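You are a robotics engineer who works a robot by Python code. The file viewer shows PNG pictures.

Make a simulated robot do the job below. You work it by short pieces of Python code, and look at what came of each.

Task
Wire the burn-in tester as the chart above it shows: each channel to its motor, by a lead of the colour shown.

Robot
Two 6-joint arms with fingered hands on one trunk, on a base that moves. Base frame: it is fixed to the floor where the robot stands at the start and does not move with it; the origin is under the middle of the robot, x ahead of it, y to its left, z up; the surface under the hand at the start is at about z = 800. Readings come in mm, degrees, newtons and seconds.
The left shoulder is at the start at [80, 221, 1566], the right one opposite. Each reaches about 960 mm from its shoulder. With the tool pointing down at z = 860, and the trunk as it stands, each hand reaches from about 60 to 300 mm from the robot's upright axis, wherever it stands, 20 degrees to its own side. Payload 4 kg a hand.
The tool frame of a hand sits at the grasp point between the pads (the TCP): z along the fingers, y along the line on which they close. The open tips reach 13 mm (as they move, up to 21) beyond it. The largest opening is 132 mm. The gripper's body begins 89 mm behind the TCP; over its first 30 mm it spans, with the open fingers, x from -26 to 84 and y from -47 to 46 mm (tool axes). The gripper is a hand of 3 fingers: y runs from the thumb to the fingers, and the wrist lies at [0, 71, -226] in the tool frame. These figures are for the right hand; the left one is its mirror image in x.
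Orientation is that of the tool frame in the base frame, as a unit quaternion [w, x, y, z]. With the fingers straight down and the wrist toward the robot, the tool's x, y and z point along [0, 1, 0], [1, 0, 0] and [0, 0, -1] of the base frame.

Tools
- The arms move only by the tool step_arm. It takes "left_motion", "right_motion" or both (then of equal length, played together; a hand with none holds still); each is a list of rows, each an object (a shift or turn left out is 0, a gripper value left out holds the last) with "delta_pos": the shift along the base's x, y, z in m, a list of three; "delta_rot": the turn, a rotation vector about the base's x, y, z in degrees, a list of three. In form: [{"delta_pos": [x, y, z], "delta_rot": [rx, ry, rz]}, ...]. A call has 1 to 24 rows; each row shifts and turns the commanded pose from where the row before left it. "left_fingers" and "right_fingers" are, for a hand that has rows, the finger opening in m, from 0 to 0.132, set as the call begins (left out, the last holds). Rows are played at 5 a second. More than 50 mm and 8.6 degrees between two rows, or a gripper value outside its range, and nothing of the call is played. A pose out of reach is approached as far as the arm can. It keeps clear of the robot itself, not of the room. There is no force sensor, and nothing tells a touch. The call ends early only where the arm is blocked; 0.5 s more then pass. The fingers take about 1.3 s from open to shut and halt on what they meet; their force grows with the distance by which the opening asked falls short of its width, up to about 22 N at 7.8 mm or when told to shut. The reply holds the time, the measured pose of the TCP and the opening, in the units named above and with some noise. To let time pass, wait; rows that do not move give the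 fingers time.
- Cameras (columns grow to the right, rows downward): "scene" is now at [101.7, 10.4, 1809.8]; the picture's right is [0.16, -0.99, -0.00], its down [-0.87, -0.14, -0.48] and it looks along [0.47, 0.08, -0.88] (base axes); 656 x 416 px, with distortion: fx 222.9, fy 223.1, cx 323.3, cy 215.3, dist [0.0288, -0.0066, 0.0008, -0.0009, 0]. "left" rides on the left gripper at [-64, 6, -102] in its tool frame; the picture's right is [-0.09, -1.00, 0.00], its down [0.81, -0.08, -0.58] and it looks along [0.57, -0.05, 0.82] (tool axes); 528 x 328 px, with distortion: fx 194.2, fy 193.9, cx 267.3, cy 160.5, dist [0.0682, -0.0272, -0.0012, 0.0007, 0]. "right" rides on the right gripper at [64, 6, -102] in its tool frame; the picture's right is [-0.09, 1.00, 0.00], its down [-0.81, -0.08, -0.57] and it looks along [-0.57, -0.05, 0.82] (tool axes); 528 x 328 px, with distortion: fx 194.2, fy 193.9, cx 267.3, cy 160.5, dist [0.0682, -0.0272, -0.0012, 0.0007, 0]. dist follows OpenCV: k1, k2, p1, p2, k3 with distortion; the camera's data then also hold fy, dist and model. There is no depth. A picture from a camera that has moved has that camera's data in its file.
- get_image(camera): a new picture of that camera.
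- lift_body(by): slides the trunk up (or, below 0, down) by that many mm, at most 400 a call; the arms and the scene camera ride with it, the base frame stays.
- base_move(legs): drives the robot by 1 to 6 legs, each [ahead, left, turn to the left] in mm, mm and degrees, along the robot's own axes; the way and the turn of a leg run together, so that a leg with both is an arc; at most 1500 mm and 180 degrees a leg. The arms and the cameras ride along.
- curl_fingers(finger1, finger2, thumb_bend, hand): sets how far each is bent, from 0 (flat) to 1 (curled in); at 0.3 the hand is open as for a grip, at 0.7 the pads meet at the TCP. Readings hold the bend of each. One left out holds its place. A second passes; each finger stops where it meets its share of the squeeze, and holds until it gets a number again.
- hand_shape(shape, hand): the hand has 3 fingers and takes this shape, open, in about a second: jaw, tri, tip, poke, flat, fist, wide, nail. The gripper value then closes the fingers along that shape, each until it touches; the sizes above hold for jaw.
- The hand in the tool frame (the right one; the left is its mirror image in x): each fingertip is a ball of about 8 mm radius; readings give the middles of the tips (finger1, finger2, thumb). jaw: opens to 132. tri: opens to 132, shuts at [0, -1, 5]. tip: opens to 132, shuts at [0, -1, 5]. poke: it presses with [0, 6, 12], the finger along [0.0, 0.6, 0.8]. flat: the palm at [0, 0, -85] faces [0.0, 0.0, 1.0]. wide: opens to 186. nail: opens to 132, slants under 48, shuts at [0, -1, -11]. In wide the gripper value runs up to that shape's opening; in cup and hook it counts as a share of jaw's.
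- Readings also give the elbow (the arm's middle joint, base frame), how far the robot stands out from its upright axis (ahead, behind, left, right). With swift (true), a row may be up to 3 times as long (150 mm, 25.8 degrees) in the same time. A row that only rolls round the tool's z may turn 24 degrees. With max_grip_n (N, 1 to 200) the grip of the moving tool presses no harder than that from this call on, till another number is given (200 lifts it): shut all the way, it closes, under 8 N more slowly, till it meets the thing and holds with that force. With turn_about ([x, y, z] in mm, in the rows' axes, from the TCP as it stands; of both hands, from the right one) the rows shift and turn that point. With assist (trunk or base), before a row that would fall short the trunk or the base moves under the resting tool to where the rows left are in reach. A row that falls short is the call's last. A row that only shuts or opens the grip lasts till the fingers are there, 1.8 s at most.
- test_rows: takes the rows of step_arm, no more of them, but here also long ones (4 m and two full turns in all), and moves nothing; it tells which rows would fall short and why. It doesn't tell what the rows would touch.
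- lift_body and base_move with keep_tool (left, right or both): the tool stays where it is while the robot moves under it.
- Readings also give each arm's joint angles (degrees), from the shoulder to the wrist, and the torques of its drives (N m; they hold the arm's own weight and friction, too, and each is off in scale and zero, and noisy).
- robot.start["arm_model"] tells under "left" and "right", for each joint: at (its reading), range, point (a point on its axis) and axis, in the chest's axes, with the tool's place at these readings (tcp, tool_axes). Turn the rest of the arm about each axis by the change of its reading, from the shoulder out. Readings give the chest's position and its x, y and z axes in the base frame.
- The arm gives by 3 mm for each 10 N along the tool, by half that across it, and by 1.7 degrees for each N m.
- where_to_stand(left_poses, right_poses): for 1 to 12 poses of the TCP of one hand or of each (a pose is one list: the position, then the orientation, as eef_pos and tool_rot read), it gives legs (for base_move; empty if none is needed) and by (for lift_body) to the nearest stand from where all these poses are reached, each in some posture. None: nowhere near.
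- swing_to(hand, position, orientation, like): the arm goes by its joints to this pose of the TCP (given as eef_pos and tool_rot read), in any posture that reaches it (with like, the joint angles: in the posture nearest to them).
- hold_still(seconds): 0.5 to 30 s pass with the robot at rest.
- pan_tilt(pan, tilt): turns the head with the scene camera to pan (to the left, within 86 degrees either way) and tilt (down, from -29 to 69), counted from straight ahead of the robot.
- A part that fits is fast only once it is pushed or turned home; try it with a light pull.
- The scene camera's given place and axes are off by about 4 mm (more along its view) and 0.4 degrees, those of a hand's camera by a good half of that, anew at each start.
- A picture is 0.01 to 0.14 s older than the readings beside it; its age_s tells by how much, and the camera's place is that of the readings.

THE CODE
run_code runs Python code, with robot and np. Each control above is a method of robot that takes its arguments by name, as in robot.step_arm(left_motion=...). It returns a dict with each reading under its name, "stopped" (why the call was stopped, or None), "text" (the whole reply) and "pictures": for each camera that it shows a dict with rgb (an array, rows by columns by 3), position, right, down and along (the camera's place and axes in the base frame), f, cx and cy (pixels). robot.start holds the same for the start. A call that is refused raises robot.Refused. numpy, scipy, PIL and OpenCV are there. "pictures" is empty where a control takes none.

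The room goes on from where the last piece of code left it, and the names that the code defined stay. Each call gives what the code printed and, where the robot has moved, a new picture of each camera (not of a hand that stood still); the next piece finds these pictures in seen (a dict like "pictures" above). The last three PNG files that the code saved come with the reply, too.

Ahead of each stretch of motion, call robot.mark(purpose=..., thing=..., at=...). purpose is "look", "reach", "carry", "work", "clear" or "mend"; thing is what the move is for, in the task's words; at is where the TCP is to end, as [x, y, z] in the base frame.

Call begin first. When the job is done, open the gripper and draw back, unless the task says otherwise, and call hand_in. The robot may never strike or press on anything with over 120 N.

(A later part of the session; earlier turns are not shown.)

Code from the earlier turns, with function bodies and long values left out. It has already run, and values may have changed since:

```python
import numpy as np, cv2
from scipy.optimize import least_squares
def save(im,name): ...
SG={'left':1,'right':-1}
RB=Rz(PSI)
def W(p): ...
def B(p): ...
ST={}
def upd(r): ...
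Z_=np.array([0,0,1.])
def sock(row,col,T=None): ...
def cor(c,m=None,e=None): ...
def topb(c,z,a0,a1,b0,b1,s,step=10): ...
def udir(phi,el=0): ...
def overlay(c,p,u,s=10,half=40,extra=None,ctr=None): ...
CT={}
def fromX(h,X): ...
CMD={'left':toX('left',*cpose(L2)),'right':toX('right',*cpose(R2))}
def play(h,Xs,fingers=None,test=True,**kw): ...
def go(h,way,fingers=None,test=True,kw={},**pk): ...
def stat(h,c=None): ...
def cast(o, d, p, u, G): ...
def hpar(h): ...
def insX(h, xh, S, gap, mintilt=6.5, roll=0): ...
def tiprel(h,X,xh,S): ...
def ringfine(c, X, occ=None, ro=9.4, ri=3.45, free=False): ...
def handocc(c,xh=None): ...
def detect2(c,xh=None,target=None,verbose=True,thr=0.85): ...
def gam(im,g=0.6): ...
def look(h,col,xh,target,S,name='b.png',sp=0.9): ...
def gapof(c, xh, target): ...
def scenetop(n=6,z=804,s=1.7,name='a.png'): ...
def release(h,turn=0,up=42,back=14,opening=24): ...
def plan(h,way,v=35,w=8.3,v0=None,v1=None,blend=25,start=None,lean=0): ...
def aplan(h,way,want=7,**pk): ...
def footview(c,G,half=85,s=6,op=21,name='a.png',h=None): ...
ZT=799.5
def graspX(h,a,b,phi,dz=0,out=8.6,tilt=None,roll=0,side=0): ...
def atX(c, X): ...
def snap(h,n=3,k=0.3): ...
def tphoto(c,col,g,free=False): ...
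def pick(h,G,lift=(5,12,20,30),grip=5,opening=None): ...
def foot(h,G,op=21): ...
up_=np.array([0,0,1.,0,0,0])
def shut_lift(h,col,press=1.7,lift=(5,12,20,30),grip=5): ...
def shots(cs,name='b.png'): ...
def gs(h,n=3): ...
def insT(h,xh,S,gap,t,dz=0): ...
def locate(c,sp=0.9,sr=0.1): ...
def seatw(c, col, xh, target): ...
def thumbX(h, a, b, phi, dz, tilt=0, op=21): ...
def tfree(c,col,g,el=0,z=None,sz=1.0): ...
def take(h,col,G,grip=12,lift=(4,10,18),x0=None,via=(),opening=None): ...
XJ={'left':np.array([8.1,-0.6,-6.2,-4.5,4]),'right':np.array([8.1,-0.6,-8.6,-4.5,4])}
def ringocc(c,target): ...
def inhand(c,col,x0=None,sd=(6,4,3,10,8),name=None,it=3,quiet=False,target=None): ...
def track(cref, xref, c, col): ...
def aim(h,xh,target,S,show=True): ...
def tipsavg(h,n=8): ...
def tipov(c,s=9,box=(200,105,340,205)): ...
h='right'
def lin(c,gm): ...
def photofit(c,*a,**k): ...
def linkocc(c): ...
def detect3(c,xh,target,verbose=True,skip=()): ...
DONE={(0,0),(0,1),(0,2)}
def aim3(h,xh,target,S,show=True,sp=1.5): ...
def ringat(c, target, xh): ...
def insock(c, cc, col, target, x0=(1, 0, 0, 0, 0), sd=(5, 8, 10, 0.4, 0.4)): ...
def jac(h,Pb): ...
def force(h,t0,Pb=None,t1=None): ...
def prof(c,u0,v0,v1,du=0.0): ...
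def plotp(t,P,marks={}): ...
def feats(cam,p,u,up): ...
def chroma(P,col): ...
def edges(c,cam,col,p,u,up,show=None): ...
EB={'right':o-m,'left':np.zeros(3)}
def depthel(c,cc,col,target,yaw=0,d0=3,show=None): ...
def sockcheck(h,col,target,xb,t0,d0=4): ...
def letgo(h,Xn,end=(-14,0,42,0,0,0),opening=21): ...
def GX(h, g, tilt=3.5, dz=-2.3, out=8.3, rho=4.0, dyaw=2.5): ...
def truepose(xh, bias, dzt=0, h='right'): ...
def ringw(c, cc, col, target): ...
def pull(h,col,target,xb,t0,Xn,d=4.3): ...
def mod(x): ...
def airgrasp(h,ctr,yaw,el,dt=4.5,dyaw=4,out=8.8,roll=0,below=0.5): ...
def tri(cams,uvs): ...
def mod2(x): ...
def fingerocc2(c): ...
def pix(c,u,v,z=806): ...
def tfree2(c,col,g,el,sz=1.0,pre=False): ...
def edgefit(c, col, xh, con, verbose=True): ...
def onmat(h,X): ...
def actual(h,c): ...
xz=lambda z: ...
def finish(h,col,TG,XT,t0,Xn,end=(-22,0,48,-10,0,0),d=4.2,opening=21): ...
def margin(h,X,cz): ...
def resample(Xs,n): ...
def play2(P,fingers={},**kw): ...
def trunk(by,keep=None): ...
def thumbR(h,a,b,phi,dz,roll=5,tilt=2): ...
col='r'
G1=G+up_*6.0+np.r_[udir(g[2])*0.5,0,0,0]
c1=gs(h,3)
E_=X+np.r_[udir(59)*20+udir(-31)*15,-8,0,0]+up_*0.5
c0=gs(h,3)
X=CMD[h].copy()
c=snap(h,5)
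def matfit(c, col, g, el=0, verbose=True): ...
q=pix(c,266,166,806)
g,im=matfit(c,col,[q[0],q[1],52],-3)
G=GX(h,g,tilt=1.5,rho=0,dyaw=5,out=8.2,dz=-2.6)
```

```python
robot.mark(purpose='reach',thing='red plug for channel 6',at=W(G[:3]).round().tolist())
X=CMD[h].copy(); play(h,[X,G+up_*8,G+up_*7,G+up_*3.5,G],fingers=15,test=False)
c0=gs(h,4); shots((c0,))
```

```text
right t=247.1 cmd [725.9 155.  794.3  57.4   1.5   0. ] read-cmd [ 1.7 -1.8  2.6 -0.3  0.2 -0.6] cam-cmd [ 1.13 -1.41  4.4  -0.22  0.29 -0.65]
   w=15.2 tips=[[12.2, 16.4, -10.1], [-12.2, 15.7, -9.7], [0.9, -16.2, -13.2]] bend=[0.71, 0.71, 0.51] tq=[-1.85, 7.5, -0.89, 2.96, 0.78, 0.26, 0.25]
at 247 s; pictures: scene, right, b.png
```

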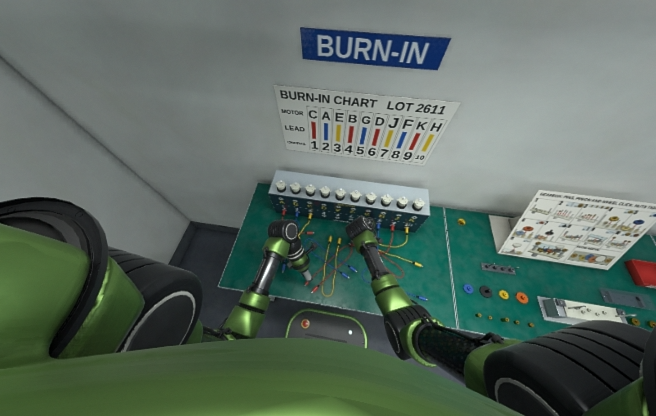

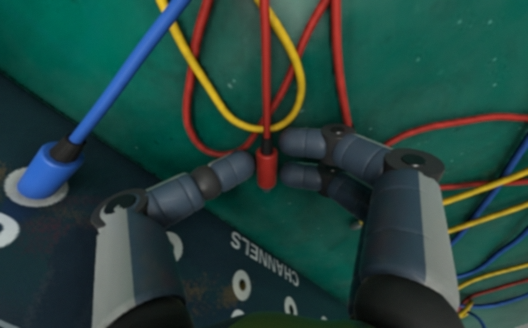

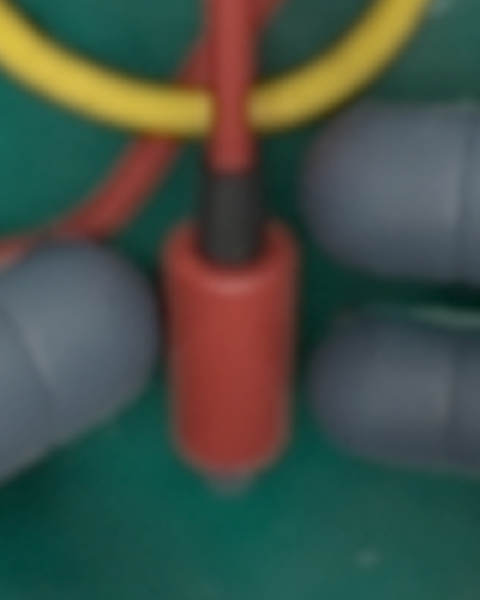

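```python
ZC={'right':797.8,'left':798.5}
def shut(h,col,G,c0,grip=13,lift=(4,10,18),zc=None):
    upd(robot.step_arm(**{h+'_motion':[{'delta_pos':[0,0,0]}],h+'_fingers':0.0},max_grip_n=grip))
    c1=gs(h,4)
    play(h,[G]+[G+up_*q for q in lift],test=False)
    c2=gs(h,4); shots((c0,c1,c2)); return hold(h,col,(c0,c1,c2),zc)
def hold(h,col,cs,zc=None):
    Xa=actual(h,cs[1]); print('height read',Xa[2].round(1)); Xa[2]=0.5*(Xa[2]+ZC[h]) if zc is None else zc
    xa,_=inhand(cs[1],col,XJ[h]); xb,_=inhand(cs[2],col,xa)
    x1=edgefit(cs[1],col,xa,onmat(h,Xa)); zt=x1[2]-x1[0]*np.sin(np.radians(x1[4]))-0.3
    x2=edgefit(cs[2],col,xb,xz(zt))
    # keep the fitted sideways place on its ray
    o=CT[h][0]; x2[1]=o[1]+(xb[1]-o[1])*(x2[2]-o[2])/(xb[2]-o[2])
    return x2,zt,cs
XT,zt,cs=shut(h,col,G,c0)
```

```text
right t=248.1 cmd [725.9 155.  794.3  57.4   1.5   0. ] read-cmd [ 2.6 -1.2  2.1 -0.3  0.2 -0.6] cam-cmd [ 2.41  0.58  3.39 -0.23  0.2  -0.54]
   w=9.3 tips=[[12.1, 9.6, -12.1], [-12.2, 9.6, -12.3], [-0.3, -13.2, -14.2]] bend=[0.74, 0.74, 0.53] tq=[-2.23, 6.66, -0.93, 3.86, 0.78, -0.08, 0.11]
right t=249.9 cmd [725.9 155.  812.3  57.4   1.5   0. ] read-cmd [ 0.3 -1.1 -0.  -0.3  0.2 -0.3] cam-cmd [-0.01  0.07  0.5  -0.22  0.16 -0.28]
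   w=8.5 tips=[[11.6, 9.6, -11.3], [-12.4, 10.8, -10.3], [0.1, -11.9, -14.0]] bend=[0.74, 0.74, 0.54] tq=[-0.58, 11.06, -0.96, 6.29, -0.38, 0.17, 0.01]
height read 798.1
inhand [ 6.95 -2.94 -8.03 -3.92  2.46] rms 8.2
inhand [ 8.   -1.52 -7.14 -5.35  3.59] rms 3.8
edgefit [ 8.14 -2.94 -7.86 -3.92  4.4 ] tip z -6.3 [-0.  0. -0. -0.]
edgefit [ 7.92 -1.52 -8.02 -5.35  5.53] tip z -6.0 [ 0.03 -0.11  0.01 -0.  ]
at 250 s; pictures: scene, right, b.png
```

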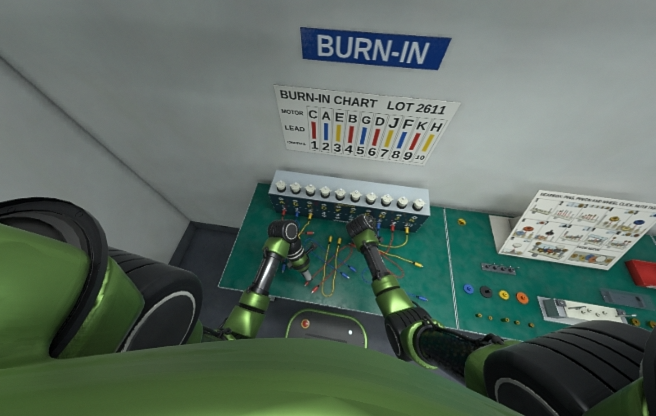

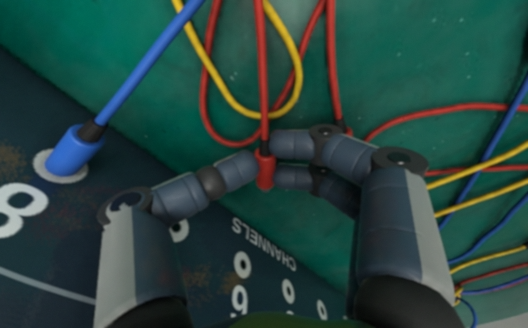

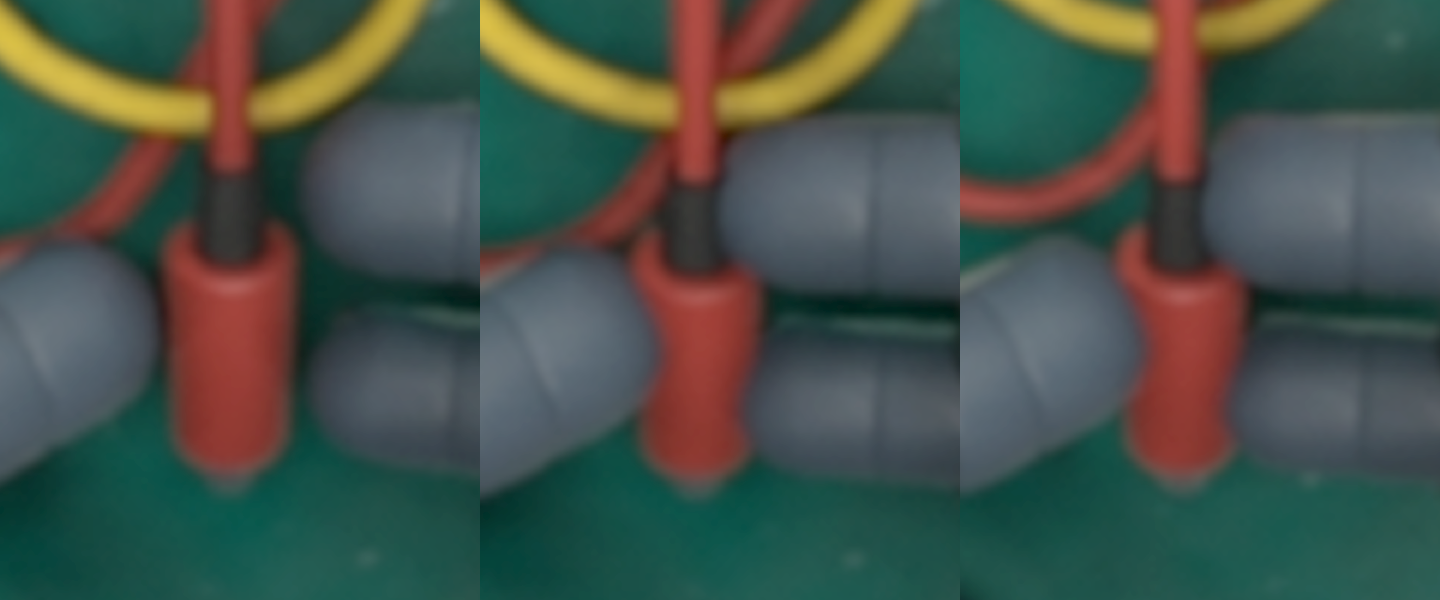

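```python
TG=(0,5); S=B(sock(*TG)); T0=round(XT[4]+0.4,1)
F=insT(h,XT,S,5,T0,0.4); print(F)
robot.mark(purpose='carry',thing='red plug to channel 6',at=W(F[:3]).round().tolist())
go(h,[[728,178,827,38,3,0],[741,208,831.5,F[3]+3,T0,0],F],v=16,blend=18,v0=8,v1=6)
def arrive(h,col,TG,XT,zt,ref):
    S=B(sock(*TG)); c,Xn=aim3(h,XT,TG,S); shots((ref,c),'a.png'); xe=edgefit(c,col,XT,xz(zt))
    return c,Xn,xe,list(ST[h+'_joint torques'])
c,Xn,xe,t0=arrive(h,col,TG,XT,zt,cs[2])
```

```text
[760.99 212.55 831.01   5.44   5.9    0.  ]
right t=252.1 cmd [761.  212.5 831.    5.4   5.9   0. ] read-cmd [ 1.3  0.4 -0.1 -0.3 -0.2 -0.4] cam-cmd [ 0.44 -0.48 -0.89 -0.18 -0.18 -0.36]
   w=8.5 tips=[[11.6, 9.6, -11.3], [-12.4, 10.8, -10.3], [0.1, -11.9, -14.0]] bend=[0.74, 0.74, 0.54] tq=[-0.43, 16.23, -1.0, 5.74, -0.39, -0.06, 0.1]
rings [(0, 4), (0, 6)] actual-cmd [ 0.66 -0.18 -0.37 -0.17 -0.17 -0.35] tip [-4.32 -0.22 -0.03] [-0.06  0.21]
edgefit [ 7.65 -1.45 -7.88 -5.35  6.78] tip z -5.5 [ 0.07 -0.24  0.02 -0.  ]
at 253 s; pictures: scene, right, b.png, a.png
```

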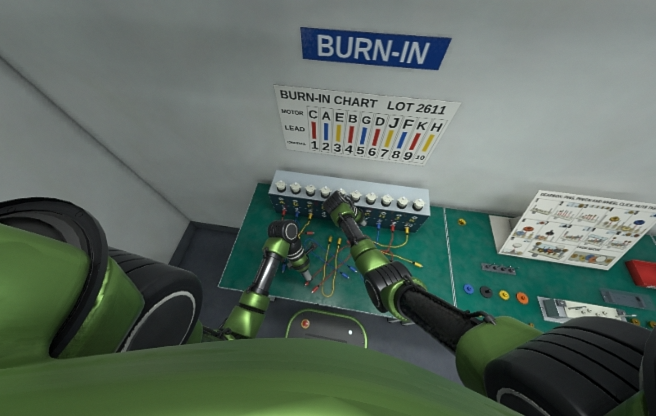

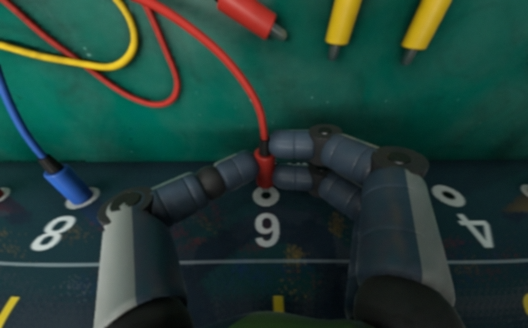

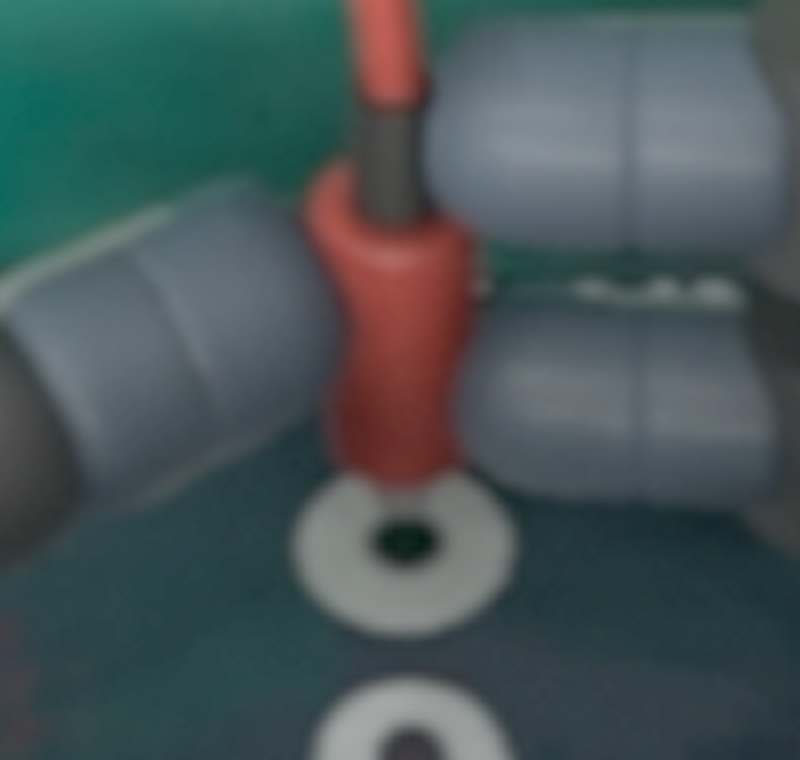

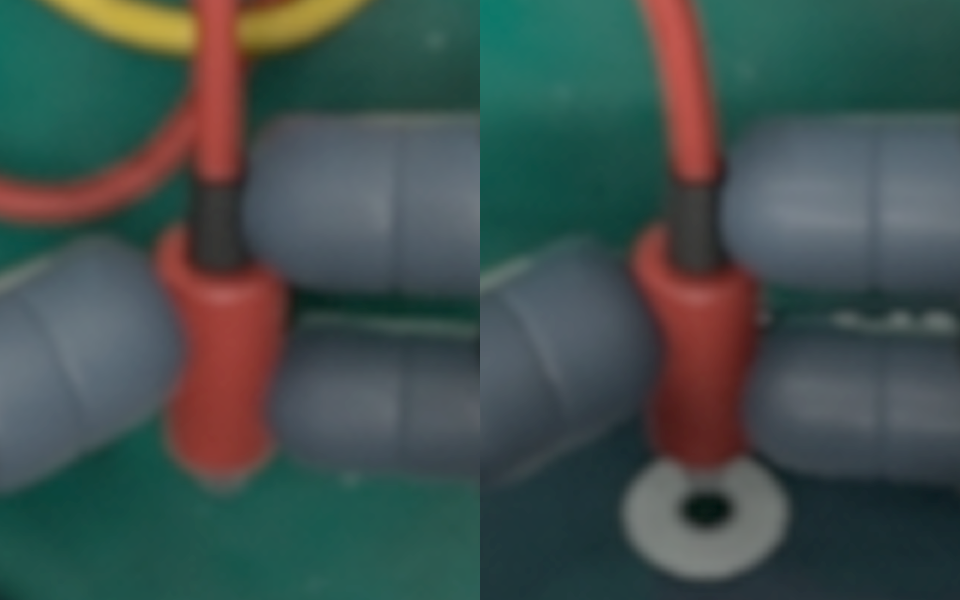

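```python
def enter(h,col,TG,XT,T0,Xn,t0,zt,db=0.0,dz=0.6,kb=None,kz=0.35):
    S=B(sock(*TG)); CMD[h]=np.r_[Xn[:3],CMD[h][3:]+0.8*(Xn-CMD[h])[3:]]
    kb=np.clip((S[1]-(243+SG[h]*221))/400,-0.6,0.6)+(-0.15*SG[h]) if kb is None else kb
    robot.mark(purpose='work',thing='plug into its socket',at=W(insT(h,XT,S,-8,T0)[:3]).round().tolist())
    g0=-tiprel(h,Xn,XT,S)[0][0]
    st=[(q,0) for q in (3,) if q<g0-1]+[(1,0),(-1,0.2),(-3,1.0)]
    play(h,[CMD[h]]+[insT(h,XT,S+[0,db+kb*l_,0],g_,T0,dz+kz*l_) for g_,l_ in st],test=False)
    return state(h,col,TG,XT,t0,zt,2)
def state(h,col,TG,XT,t0,zt,d0):
    c,Xn,x=sockcheck(h,col,TG,XT,t0,d0); d,ang=tiprel(h,Xn,XT,B(sock(*TG))); print('tip',d,ang)
    try: xe=edgefit(c,col,XT,xz(zt))
    except Exception as e: print('edgefit failed')
    return c,Xn,x
def push(h,col,TG,XT,t0,zt,steps,d0):
    X=CMD[h].copy(); play(h,[X]+[X+np.r_[s,[0]*(6-len(s))] for s in steps],test=False)
    return state(h,col,TG,XT,t0,zt,d0)
c,Xn,x=enter(h,col,TG,XT,T0,Xn,t0,zt,db=0.1,dz=0.6)
```

```text
right t=254.8 cmd [769.  213.3 831.6   5.4   5.9   0. ] read-cmd [-0.6 -1.4 -0.4  0.1  0.1 -0.2] cam-cmd [-1.46 -0.43 -0.43  0.13  0.08 -0.14]
   w=8.5 tips=[[11.6, 9.6, -11.3], [-12.4, 10.8, -10.3], [0.1, -11.9, -14.0]] bend=[0.74, 0.74, 0.54] tq=[-0.44, 17.76, -0.96, 6.61, -0.5, 0.36, 0.25]
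rings [(0, 4), (0, 6)] actual [767.6 213.  831.2   5.5   6.   -0.1] -cmd [-1.4 -0.3 -0.4  0.1  0.1 -0.1]
force by hand [1.7 0.8 0.6] resid [-0.08  0.01 -0.05 -0.01  0.    0.  ]
edges: depth 1.0 el -1.4 resid [ 0.36 -0.46  0.07]
tip [1.62 0.54 0.63] [0.21 0.44]
edgefit [ 7.41 -1.45 -7.88 -5.35  6.96] tip z -5.4 [ 0.08 -0.27  0.03 -0.  ]
at 255 s; pictures: scene, right, b.png
```

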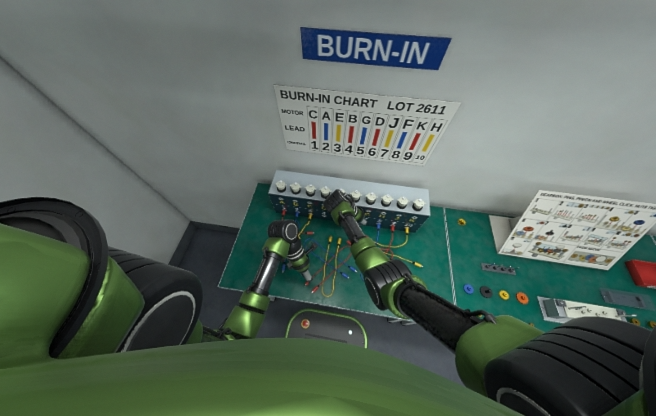

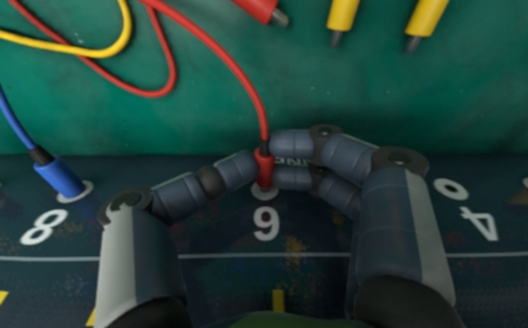

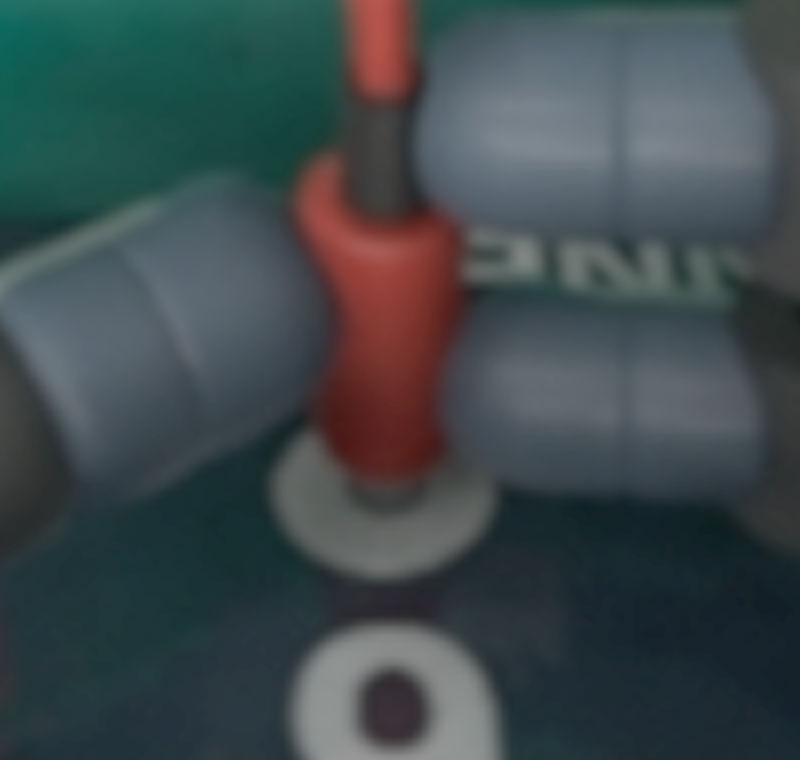

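```python
c,Xn,x=push(h,col,TG,XT,t0,zt,[(2,0.2,0.2),(4,0.4,0.4),(5.5,0.4,0.4)],4)
```

```text
right t=256.0 cmd [774.5 213.7 832.    5.4   5.9   0. ] read-cmd [-3.5 -1.6 -0.6  0.1  0.  -0.2] cam-cmd [-3.07  0.35  0.36  0.1  -0.01 -0.12]
   w=8.6 tips=[[11.6, 9.6, -11.3], [-11.7, 10.7, -12.7], [0.1, -11.9, -14.0]] bend=[0.74, 0.74, 0.54] tq=[0.24, 21.12, -0.89, 8.02, -1.06, 1.36, 0.73]
rings [(0, 4), (0, 6)] actual [771.4 213.4 831.3   5.5   5.9  -0.1] -cmd [-3.1 -0.3 -0.7  0.  -0.  -0.1]
force by hand [7.1 1.3 0.4] resid [ 0.03 -0.22  0.1  -0.01  0.01 -0.02]
edges: depth 4.2 el -1.5 resid [ 0.35 -0.46  0.08]
tip [5.44 0.87 0.69] [0.14 0.34]
edgefit [ 6.7  -1.45 -7.89 -5.35  7.62] tip z -5.2 [ 0.08 -0.27  0.03 -0.  ]
at 256 s; pictures: scene, right, b.png
```

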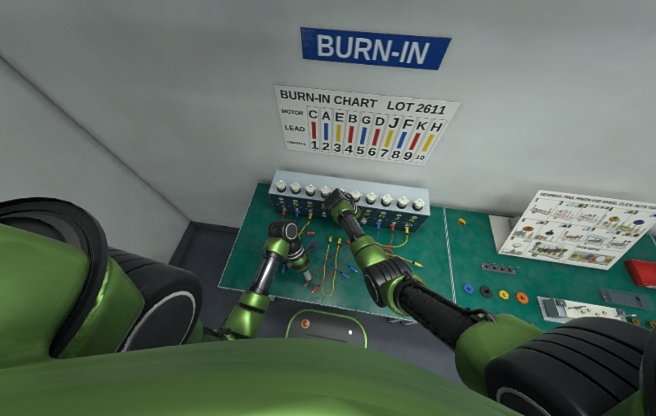

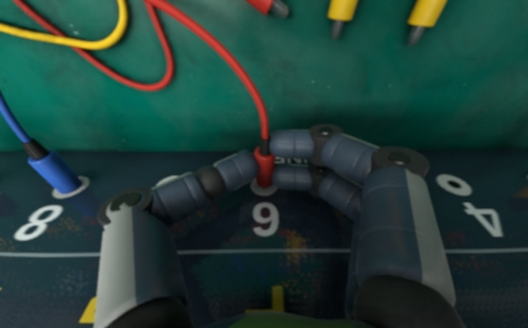

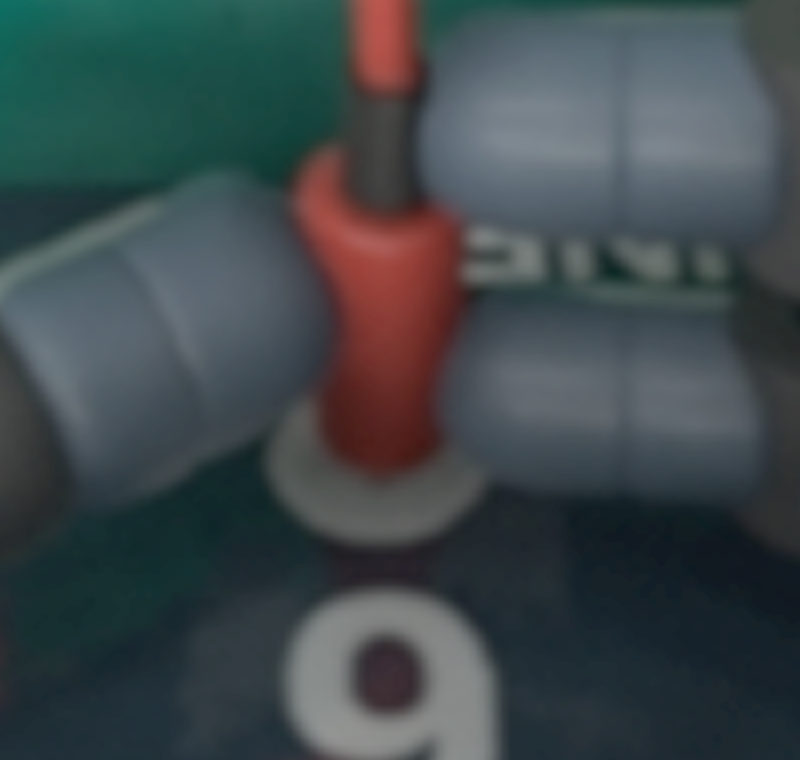

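```python
c,Xn,x=push(h,col,TG,XT,t0,zt,[(1,-0.5,-0.5),(3.5,-0.5,-0.5),(5.8,-0.4,-0.2)],8); seatw(c,col,XT+[-1.2,0,0,0,0],TG)
```

```text
right t=256.9 cmd [780.3 213.3 831.8   5.4   5.9   0. ] read-cmd [-3.9 -1.4 -0.8  0.1 -0.1  0. ] cam-cmd [-3.19 -1.22 -0.82  0.05 -0.07 -0.07]
   w=8.6 tips=[[11.6, 9.6, -11.3], [-11.7, 10.7, -12.7], [0.1, -11.9, -14.0]] bend=[0.74, 0.74, 0.54] tq=[0.84, 22.6, -0.9, 9.64, -1.71, 1.79, 1.06]
rings [(0, 4), (0, 6)] actual [775.9 212.7 830.7   5.4   5.8   0. ] -cmd [-4.4 -0.6 -1.  -0.  -0.1  0. ]
force by hand [10.2  0.7  2.2] resid [ 0.31  0.8  -0.11  0.02  0.01 -0.04]
edges: depth 7.4 el -2.3 resid [ 0.28 -0.38  0.07]
tip [9.9  0.09 0.07] [0.08 0.27]
edgefit [ 6.02 -1.45 -8.02 -5.35  7.28] tip z -5.4 [ 0.08 -0.27  0.03 -0.  ]
ring shows 3.73 mm
at 257 s; pictures: scene, right, b.png
```

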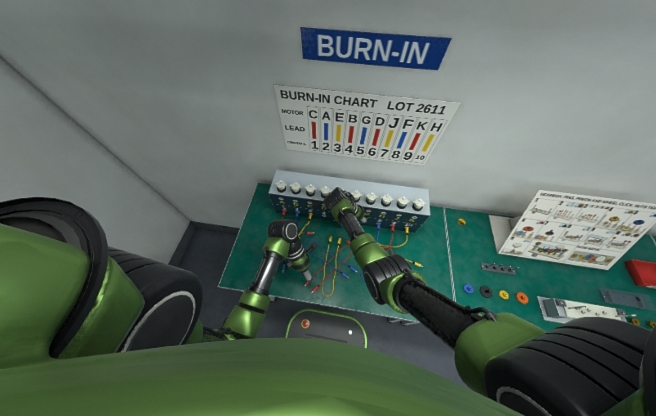

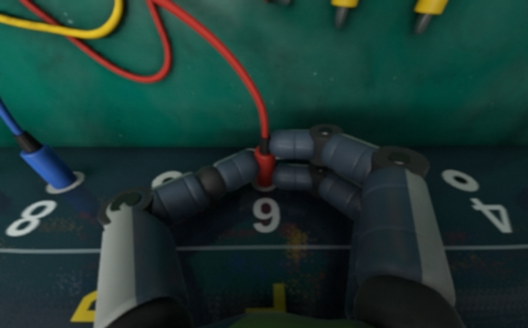

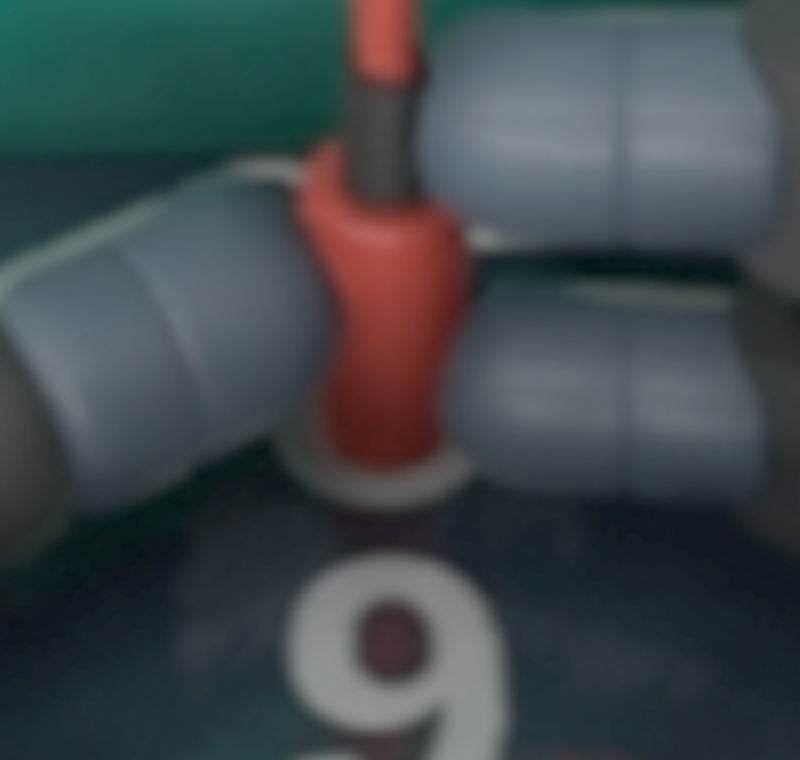

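```python
def depthel(c,cc,col,target,yaw=0,d0=3,show=None):
    S=B(sock(*target))
    def mod(x):
        u=udir(yaw,x[1]); f=feats(cc,W(S+u*(x[0]-20.5)),RB@u,Z_); return np.array([f['relend'][1],f['relbase'][1],f['front'][1]])
    u=udir(yaw,0); o,_=edges(c,cc,col,W(S+u*(d0-20.5)),RB@u,Z_,show); o=o-EB[c['name']]
    f=least_squares(lambda x:(mod(x)-o)*[1,0.4,1],[d0,0]); f2=least_squares(lambda x:(mod([x[0],0])-o)[2:],[d0])
    print('edges: depth %.1f el %.1f'%tuple(f.x),'resid',f.fun.round(2),'front only %.1f'%f2.x[0]); return np.r_[f.x,f2.x[0]]
def finish(h,col,TG,XT,t0,Xn,end=(-22,0,48,-10,0,0),d=4.2,opening=21):
    c,Xn,x=pull(h,col,TG,XT,t0,Xn,d)
    if x is not None and x[2]>7.45:
        DONE.add(TG); letgo(h,Xn,end,opening); c=snap(h); scenetop(); print('done',sorted(DONE))
    else: print('CHECK: not let go')
    return c,Xn
_,cc=locate(c,1.5,0.12); depthel(c,cc,col,TG,0,8)
c,Xn=finish(h,col,TG,XT,t0,Xn,end=(-45,20,45,-4,-2,0))
save(gam(topb(cor(c),805,620,790,110,330,5,step=20),0.8),'b.png')
```

```text
edges: depth 7.3 el -2.1 resid [ 0.07 -0.22  0.02] front only 7.5
right t=257.6 cmd [771.7 212.7 829.9   5.4   5.9   0. ] read-cmd [ 3.8 -0.7 -1.2  0.1  0.2  0.1] cam-cmd [ 5.44  0.34 -0.35  0.11  0.34  0.03]
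   w=8.6 tips=[[11.6, 9.6, -11.3], [-11.7, 10.7, -12.7], [0.1, -11.9, -14.0]] bend=[0.74, 0.74, 0.54] tq=[-2.32, 13.77, -0.83, 5.29, 0.23, -0.72, -0.27]
rings [(0, 4), (0, 6)] actual [775.1 213.  830.3   5.5   6.2   0.2] -cmd [3.5 0.3 0.3 0.  0.3 0.2]
force by hand [-4.8  1.3  1.6] resid [ 0.35  1.   -0.16  0.05 -0.01 -0.01]
edges: depth 7.6 el -1.3 resid [ 0.08 -0.27  0.02] front only 7.8
right t=260.0 cmd [729.6 232.7 875.3   1.4   3.9   0. ] read-cmd [ 0.1 -0.2  0.   0.1  0.   0. ] cam-cmd [ 1.27 -0.78  0.08  0.05 -0.05 -0.01]
   w=21.8 tips=[[12.0, 17.9, -10.8], [-11.6, 18.7, -11.1], [-0.1, -20.2, -11.9]] bend=[0.69, 0.69, 0.48] tq=[-0.44, 14.55, -0.96, 6.5, -0.46, -0.27, 0.02]
done [(0, 0), (0, 1), (0, 2), (0, 5), (0, 7), (0, 8), (0, 9)]
at 260 s; pictures: scene, right, a.png, b.png
```

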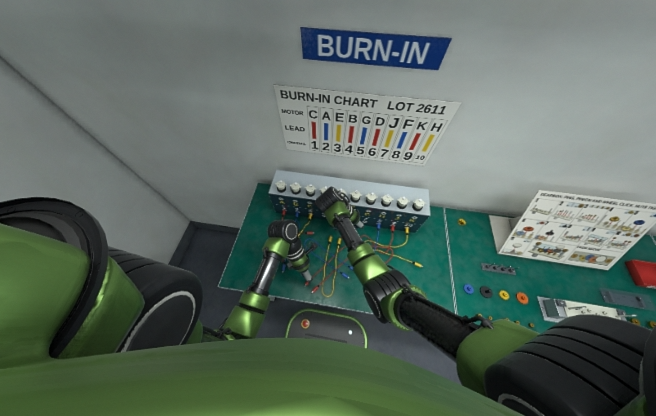

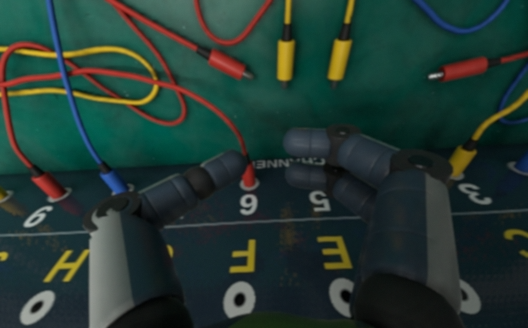

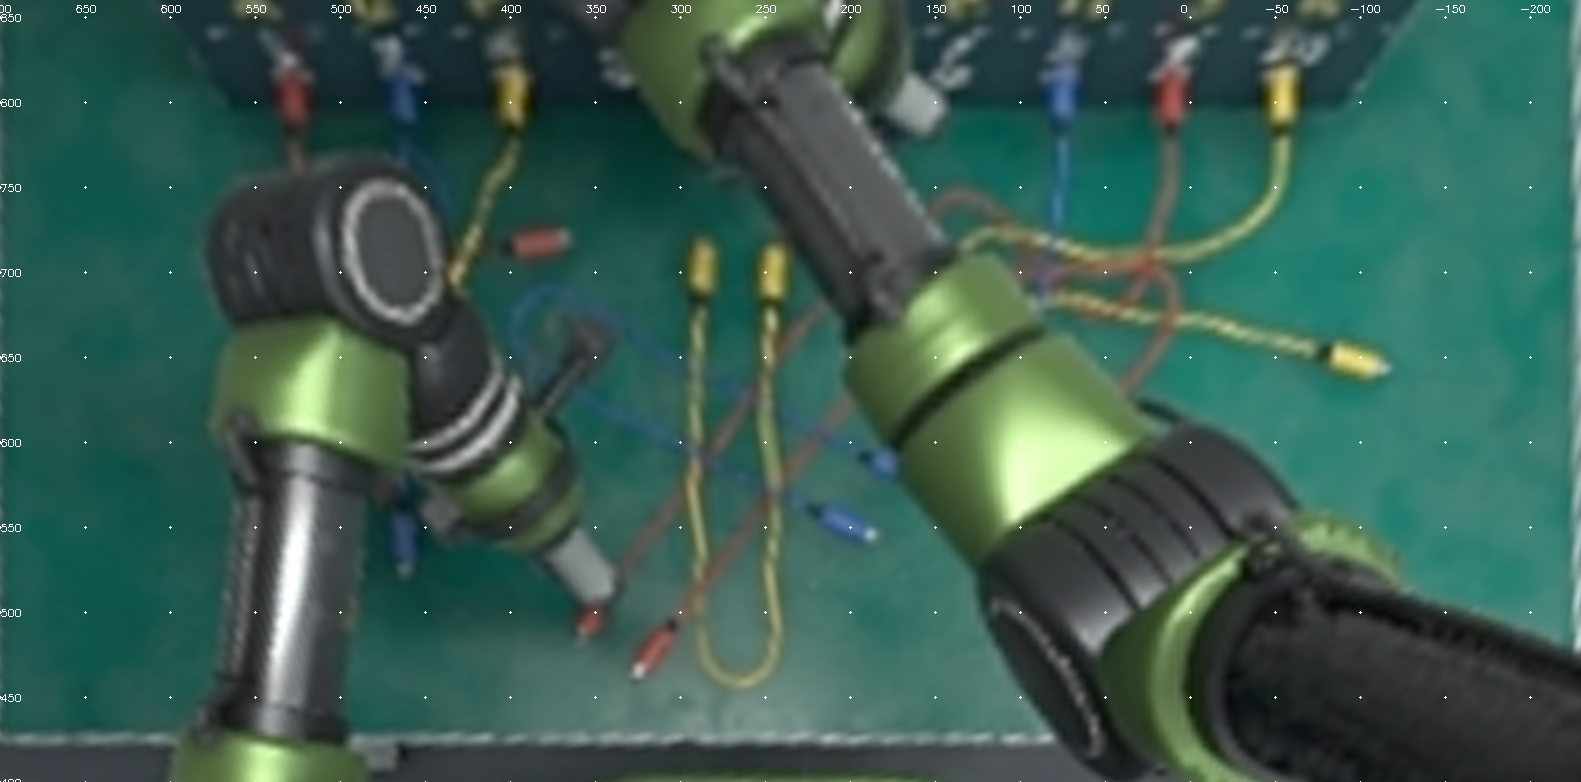

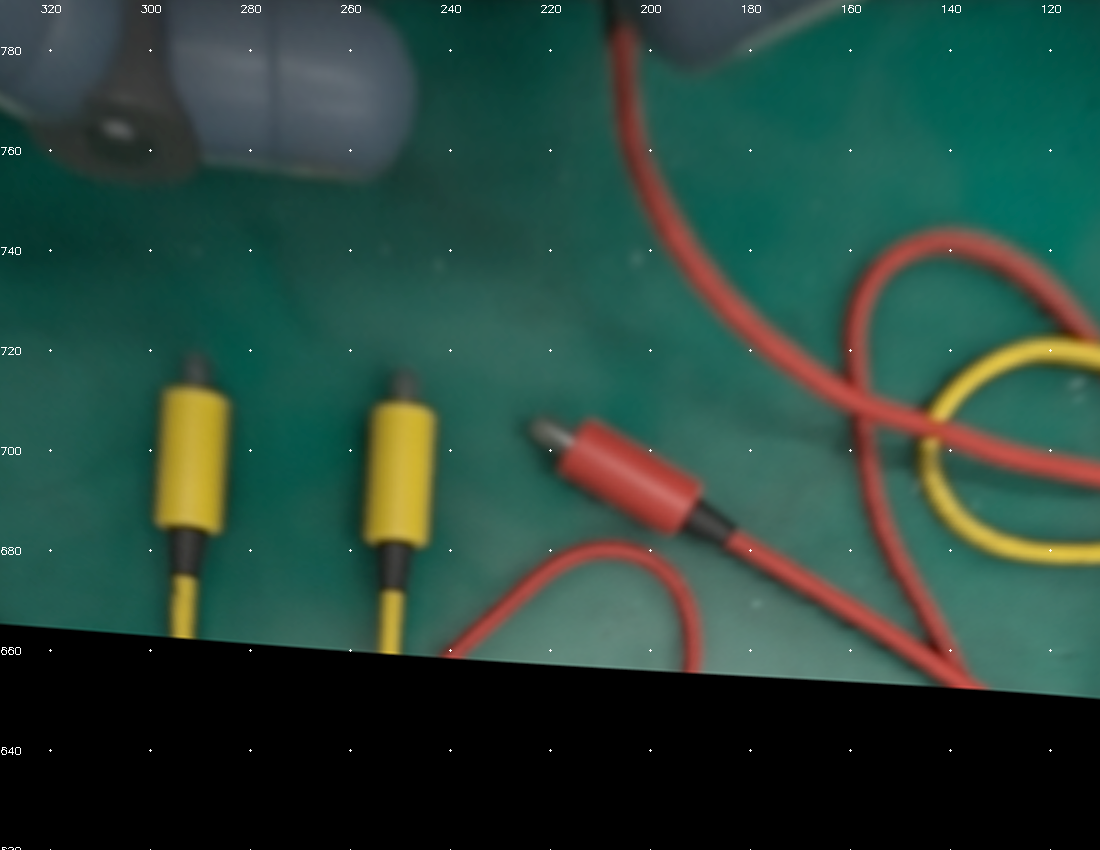

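```python
col='y'
g,im=tfree(c,col,[695,250,-3]); gL,imL=tfree(c,col,[698,291,-3]); gP,imP=tfree(c,'r',[694,204,60])
G=GX(h,g,tilt=3.5,rho=0,dyaw=3,out=8.5,dz=-2.6); print(G)
robot.mark(purpose='reach',thing='yellow lead, plug for channel 7',at=W(G[:3]).round().tolist())
go(h,[G+[3,-2,45,0,0,0],G+[0,-2,22,0,0,0]],v=24,fingers=17)
c=snap(h,5); g,im=matfit(c,col,g[:3]); gL,imL=tfree(c,col,gL[:3]); save(gam(np.hstack([im,imL]),0.7),'b.png')
G=GX(h,g,tilt=3.5,rho=0,dyaw=3,out=8.5,dz=-2.6); print(G); footview(c,G+[0,-5,0,0,0,0],half=70,s=7,op=17)
```

```text
on mat [694.3  250.07  -3.53   1.04   0.73] z 806.4 rms 4.0
on mat [697.37 291.33  -4.23   2.71   0.24] z 806.2 rms 3.6
on mat [693.98 204.21  58.03  -4.85   0.26] z 806.7 rms 5.4
[686.45 250.75 794.75  -0.53   3.5    0.  ]
right t=261.7 cmd [686.5 248.7 816.8  -0.5   3.5   0. ] read-cmd [-0.9 -1.8 -0.7 -0.1  0.3 -0. ] cam-cmd [-1.27 -1.49  0.09 -0.11  0.35 -0.06]
   w=18.0 tips=[[11.5, 17.2, -10.9], [-12.0, 15.9, -10.4], [-0.1, -17.9, -12.2]] bend=[0.7, 0.71, 0.49] tq=[-0.29, 14.22, -1.0, 5.9, -0.29, -0.29, 0.08]
on mat [696.05 250.39  -2.56   2.11  -0.27] z 805.6 rms 5.9
matfit [695.81 250.4   -2.56 806.2   -3.26] [-0.02  0.07 -0.01]
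on mat [697.04 291.56  -4.2    0.25   0.02] z 805.5 rms 2.9
[687.96 250.94 794.75   0.44   3.5    0.  ]
at 262 s; pictures: scene, right, b.png, a.png
```

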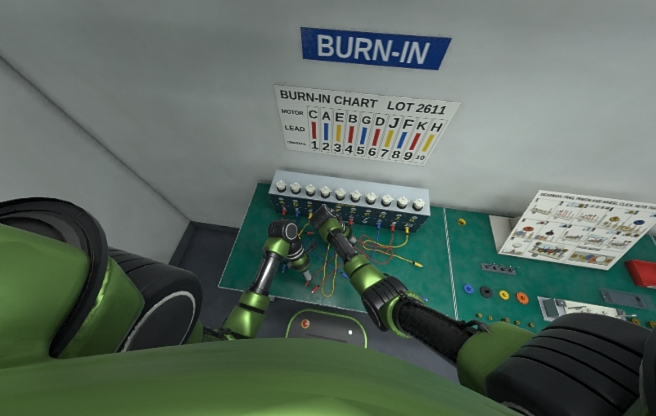

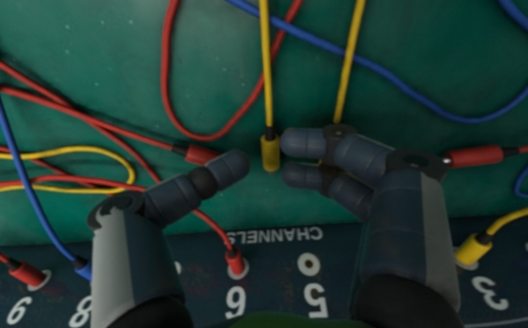

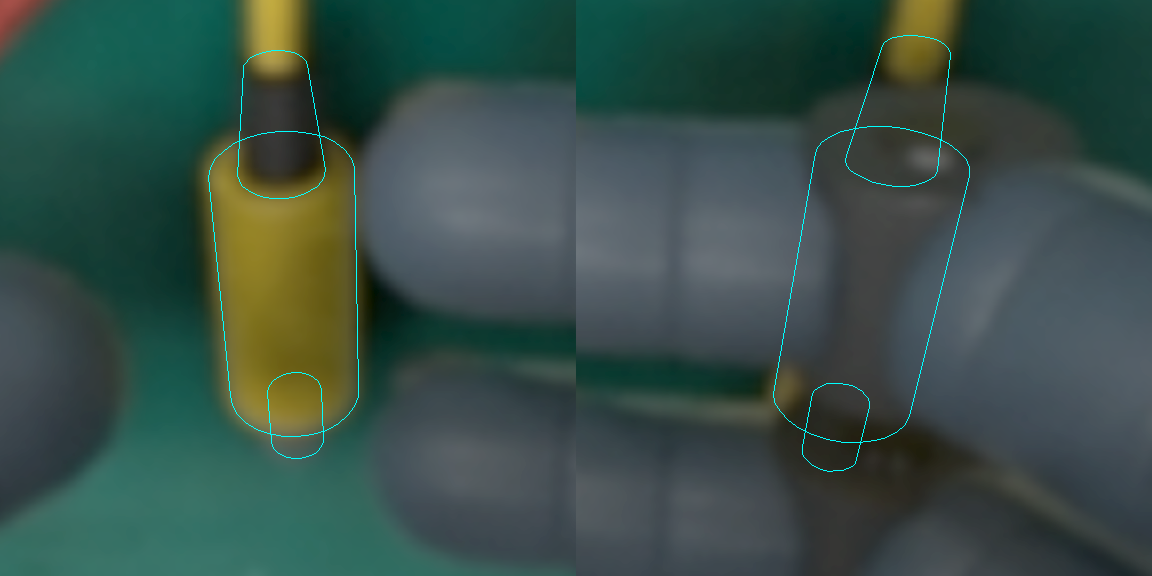

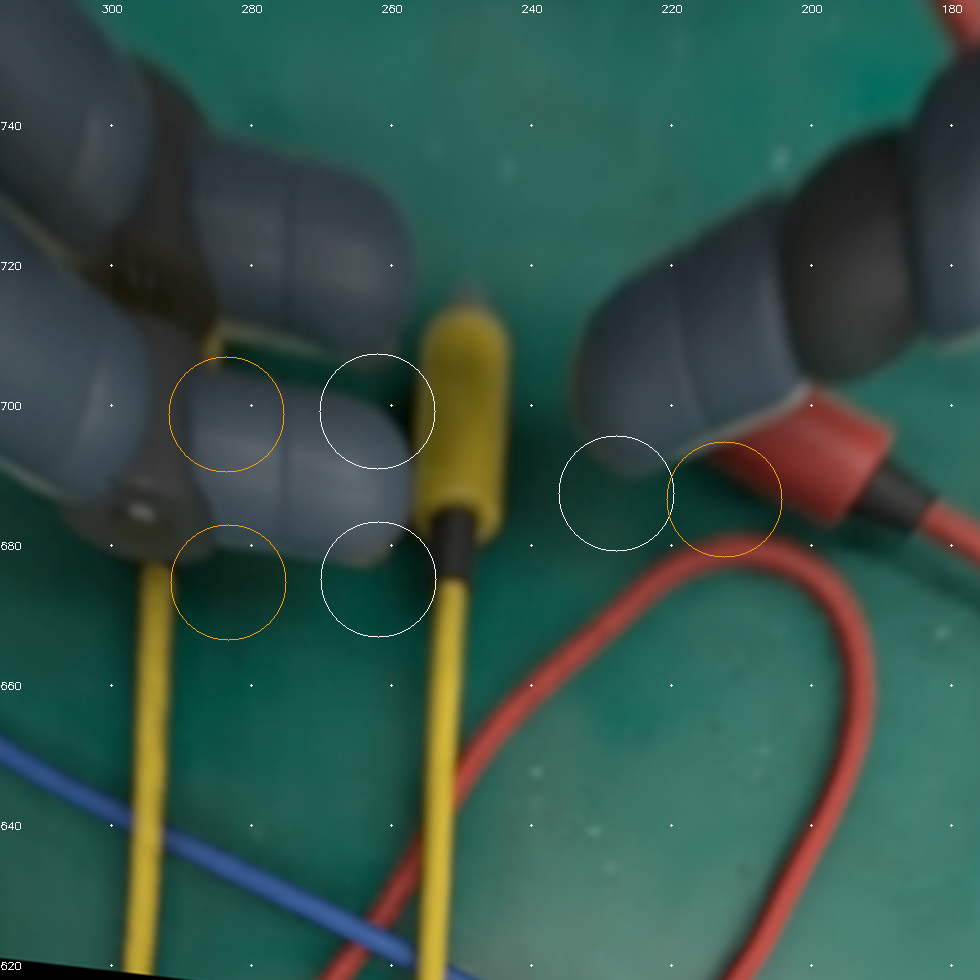

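```python
G=GX(h,g,tilt=2,rho=0,dyaw=3,out=8.5,dz=-2.6); G0=G.copy(); G[1]-=6.5
X=CMD[h].copy()
play(h,[X,G0+[0,-1.8,15,0,0,0],G0+[0,-1.8,9,0,0,0],G0+[0,-2.5,6.5,0,0,0],G+up_*6,G+up_*3,G],test=False)
c0=gs(h,4); shots((c0,))
```

```text
right t=263.5 cmd [687.7 244.4 794.4   0.4   2.    0. ] read-cmd [-0.  -1.   3.5 -0.1 -0.  -0.1] cam-cmd [ 0.36 -1.18  4.96  0.    0.01 -0.08]
   w=18.2 tips=[[11.5, 17.2, -10.9], [-12.0, 15.9, -10.4], [0.1, -16.8, -13.2]] bend=[0.7, 0.71, 0.49] tq=[-1.67, 12.69, -0.86, 4.44, 0.55, 0.41, 0.05]
at 264 s; pictures: scene, right, b.png
```

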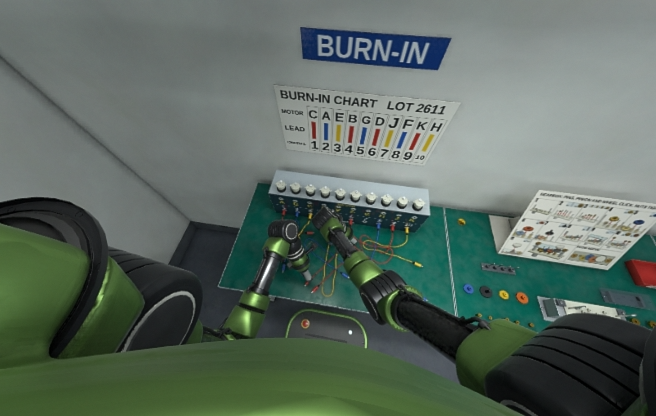

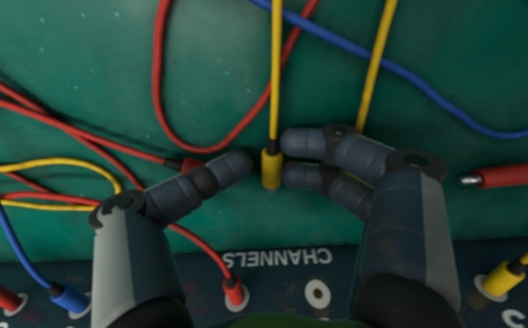

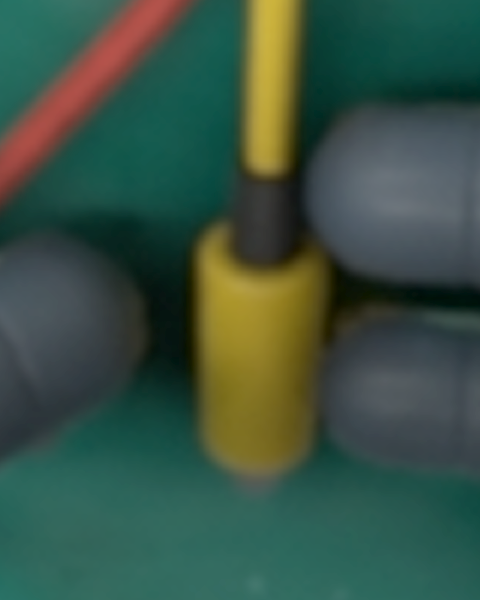

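```python
XT,zt,cs=shut(h,col,G,c0)
```

```text
right t=264.9 cmd [687.7 244.4 794.4   0.4   2.    0. ] read-cmd [-1.   0.5  1.6 -0.1  0.1  0.2] cam-cmd [ 0.83  1.1   1.21  0.06 -0.03  0.22]
   w=9.1 tips=[[11.8, 10.7, -12.1], [-12.5, 10.4, -11.7], [-0.9, -12.2, -13.2]] bend=[0.73, 0.74, 0.55] tq=[-0.94, 12.58, -0.93, 4.78, -0.02, -0.06, 0.07]
right t=266.1 cmd [687.7 244.4 812.4   0.4   2.    0. ] read-cmd [ 0.2 -1.6  0.3 -0.1 -0.1  0.2] cam-cmd [ 0.01 -0.69  0.61  0.01 -0.12  0.21]
   w=9.0 tips=[[11.8, 10.7, -12.1], [-12.5, 10.4, -11.7], [-0.9, -12.2, -13.2]] bend=[0.74, 0.73, 0.55] tq=[-0.39, 14.88, -1.02, 5.62, -0.45, -0.29, -0.01]
height read 796.0
inhand [ 8.41 -0.45 -4.94 -5.22  6.55] rms 7.4
inhand [ 9.65 -0.73 -3.66 -5.09  7.09] rms 7.6
edgefit [ 8.66 -0.45 -8.51 -5.22  2.97] tip z -7.5 [ 0.01 -0.03  0.    0.  ]
edgefit [ 8.18 -0.73 -8.64 -5.09  4.32] tip z -7.1 [ 0.03 -0.11  0.01 -0.  ]
at 266 s; pictures: scene, right, b.png
```

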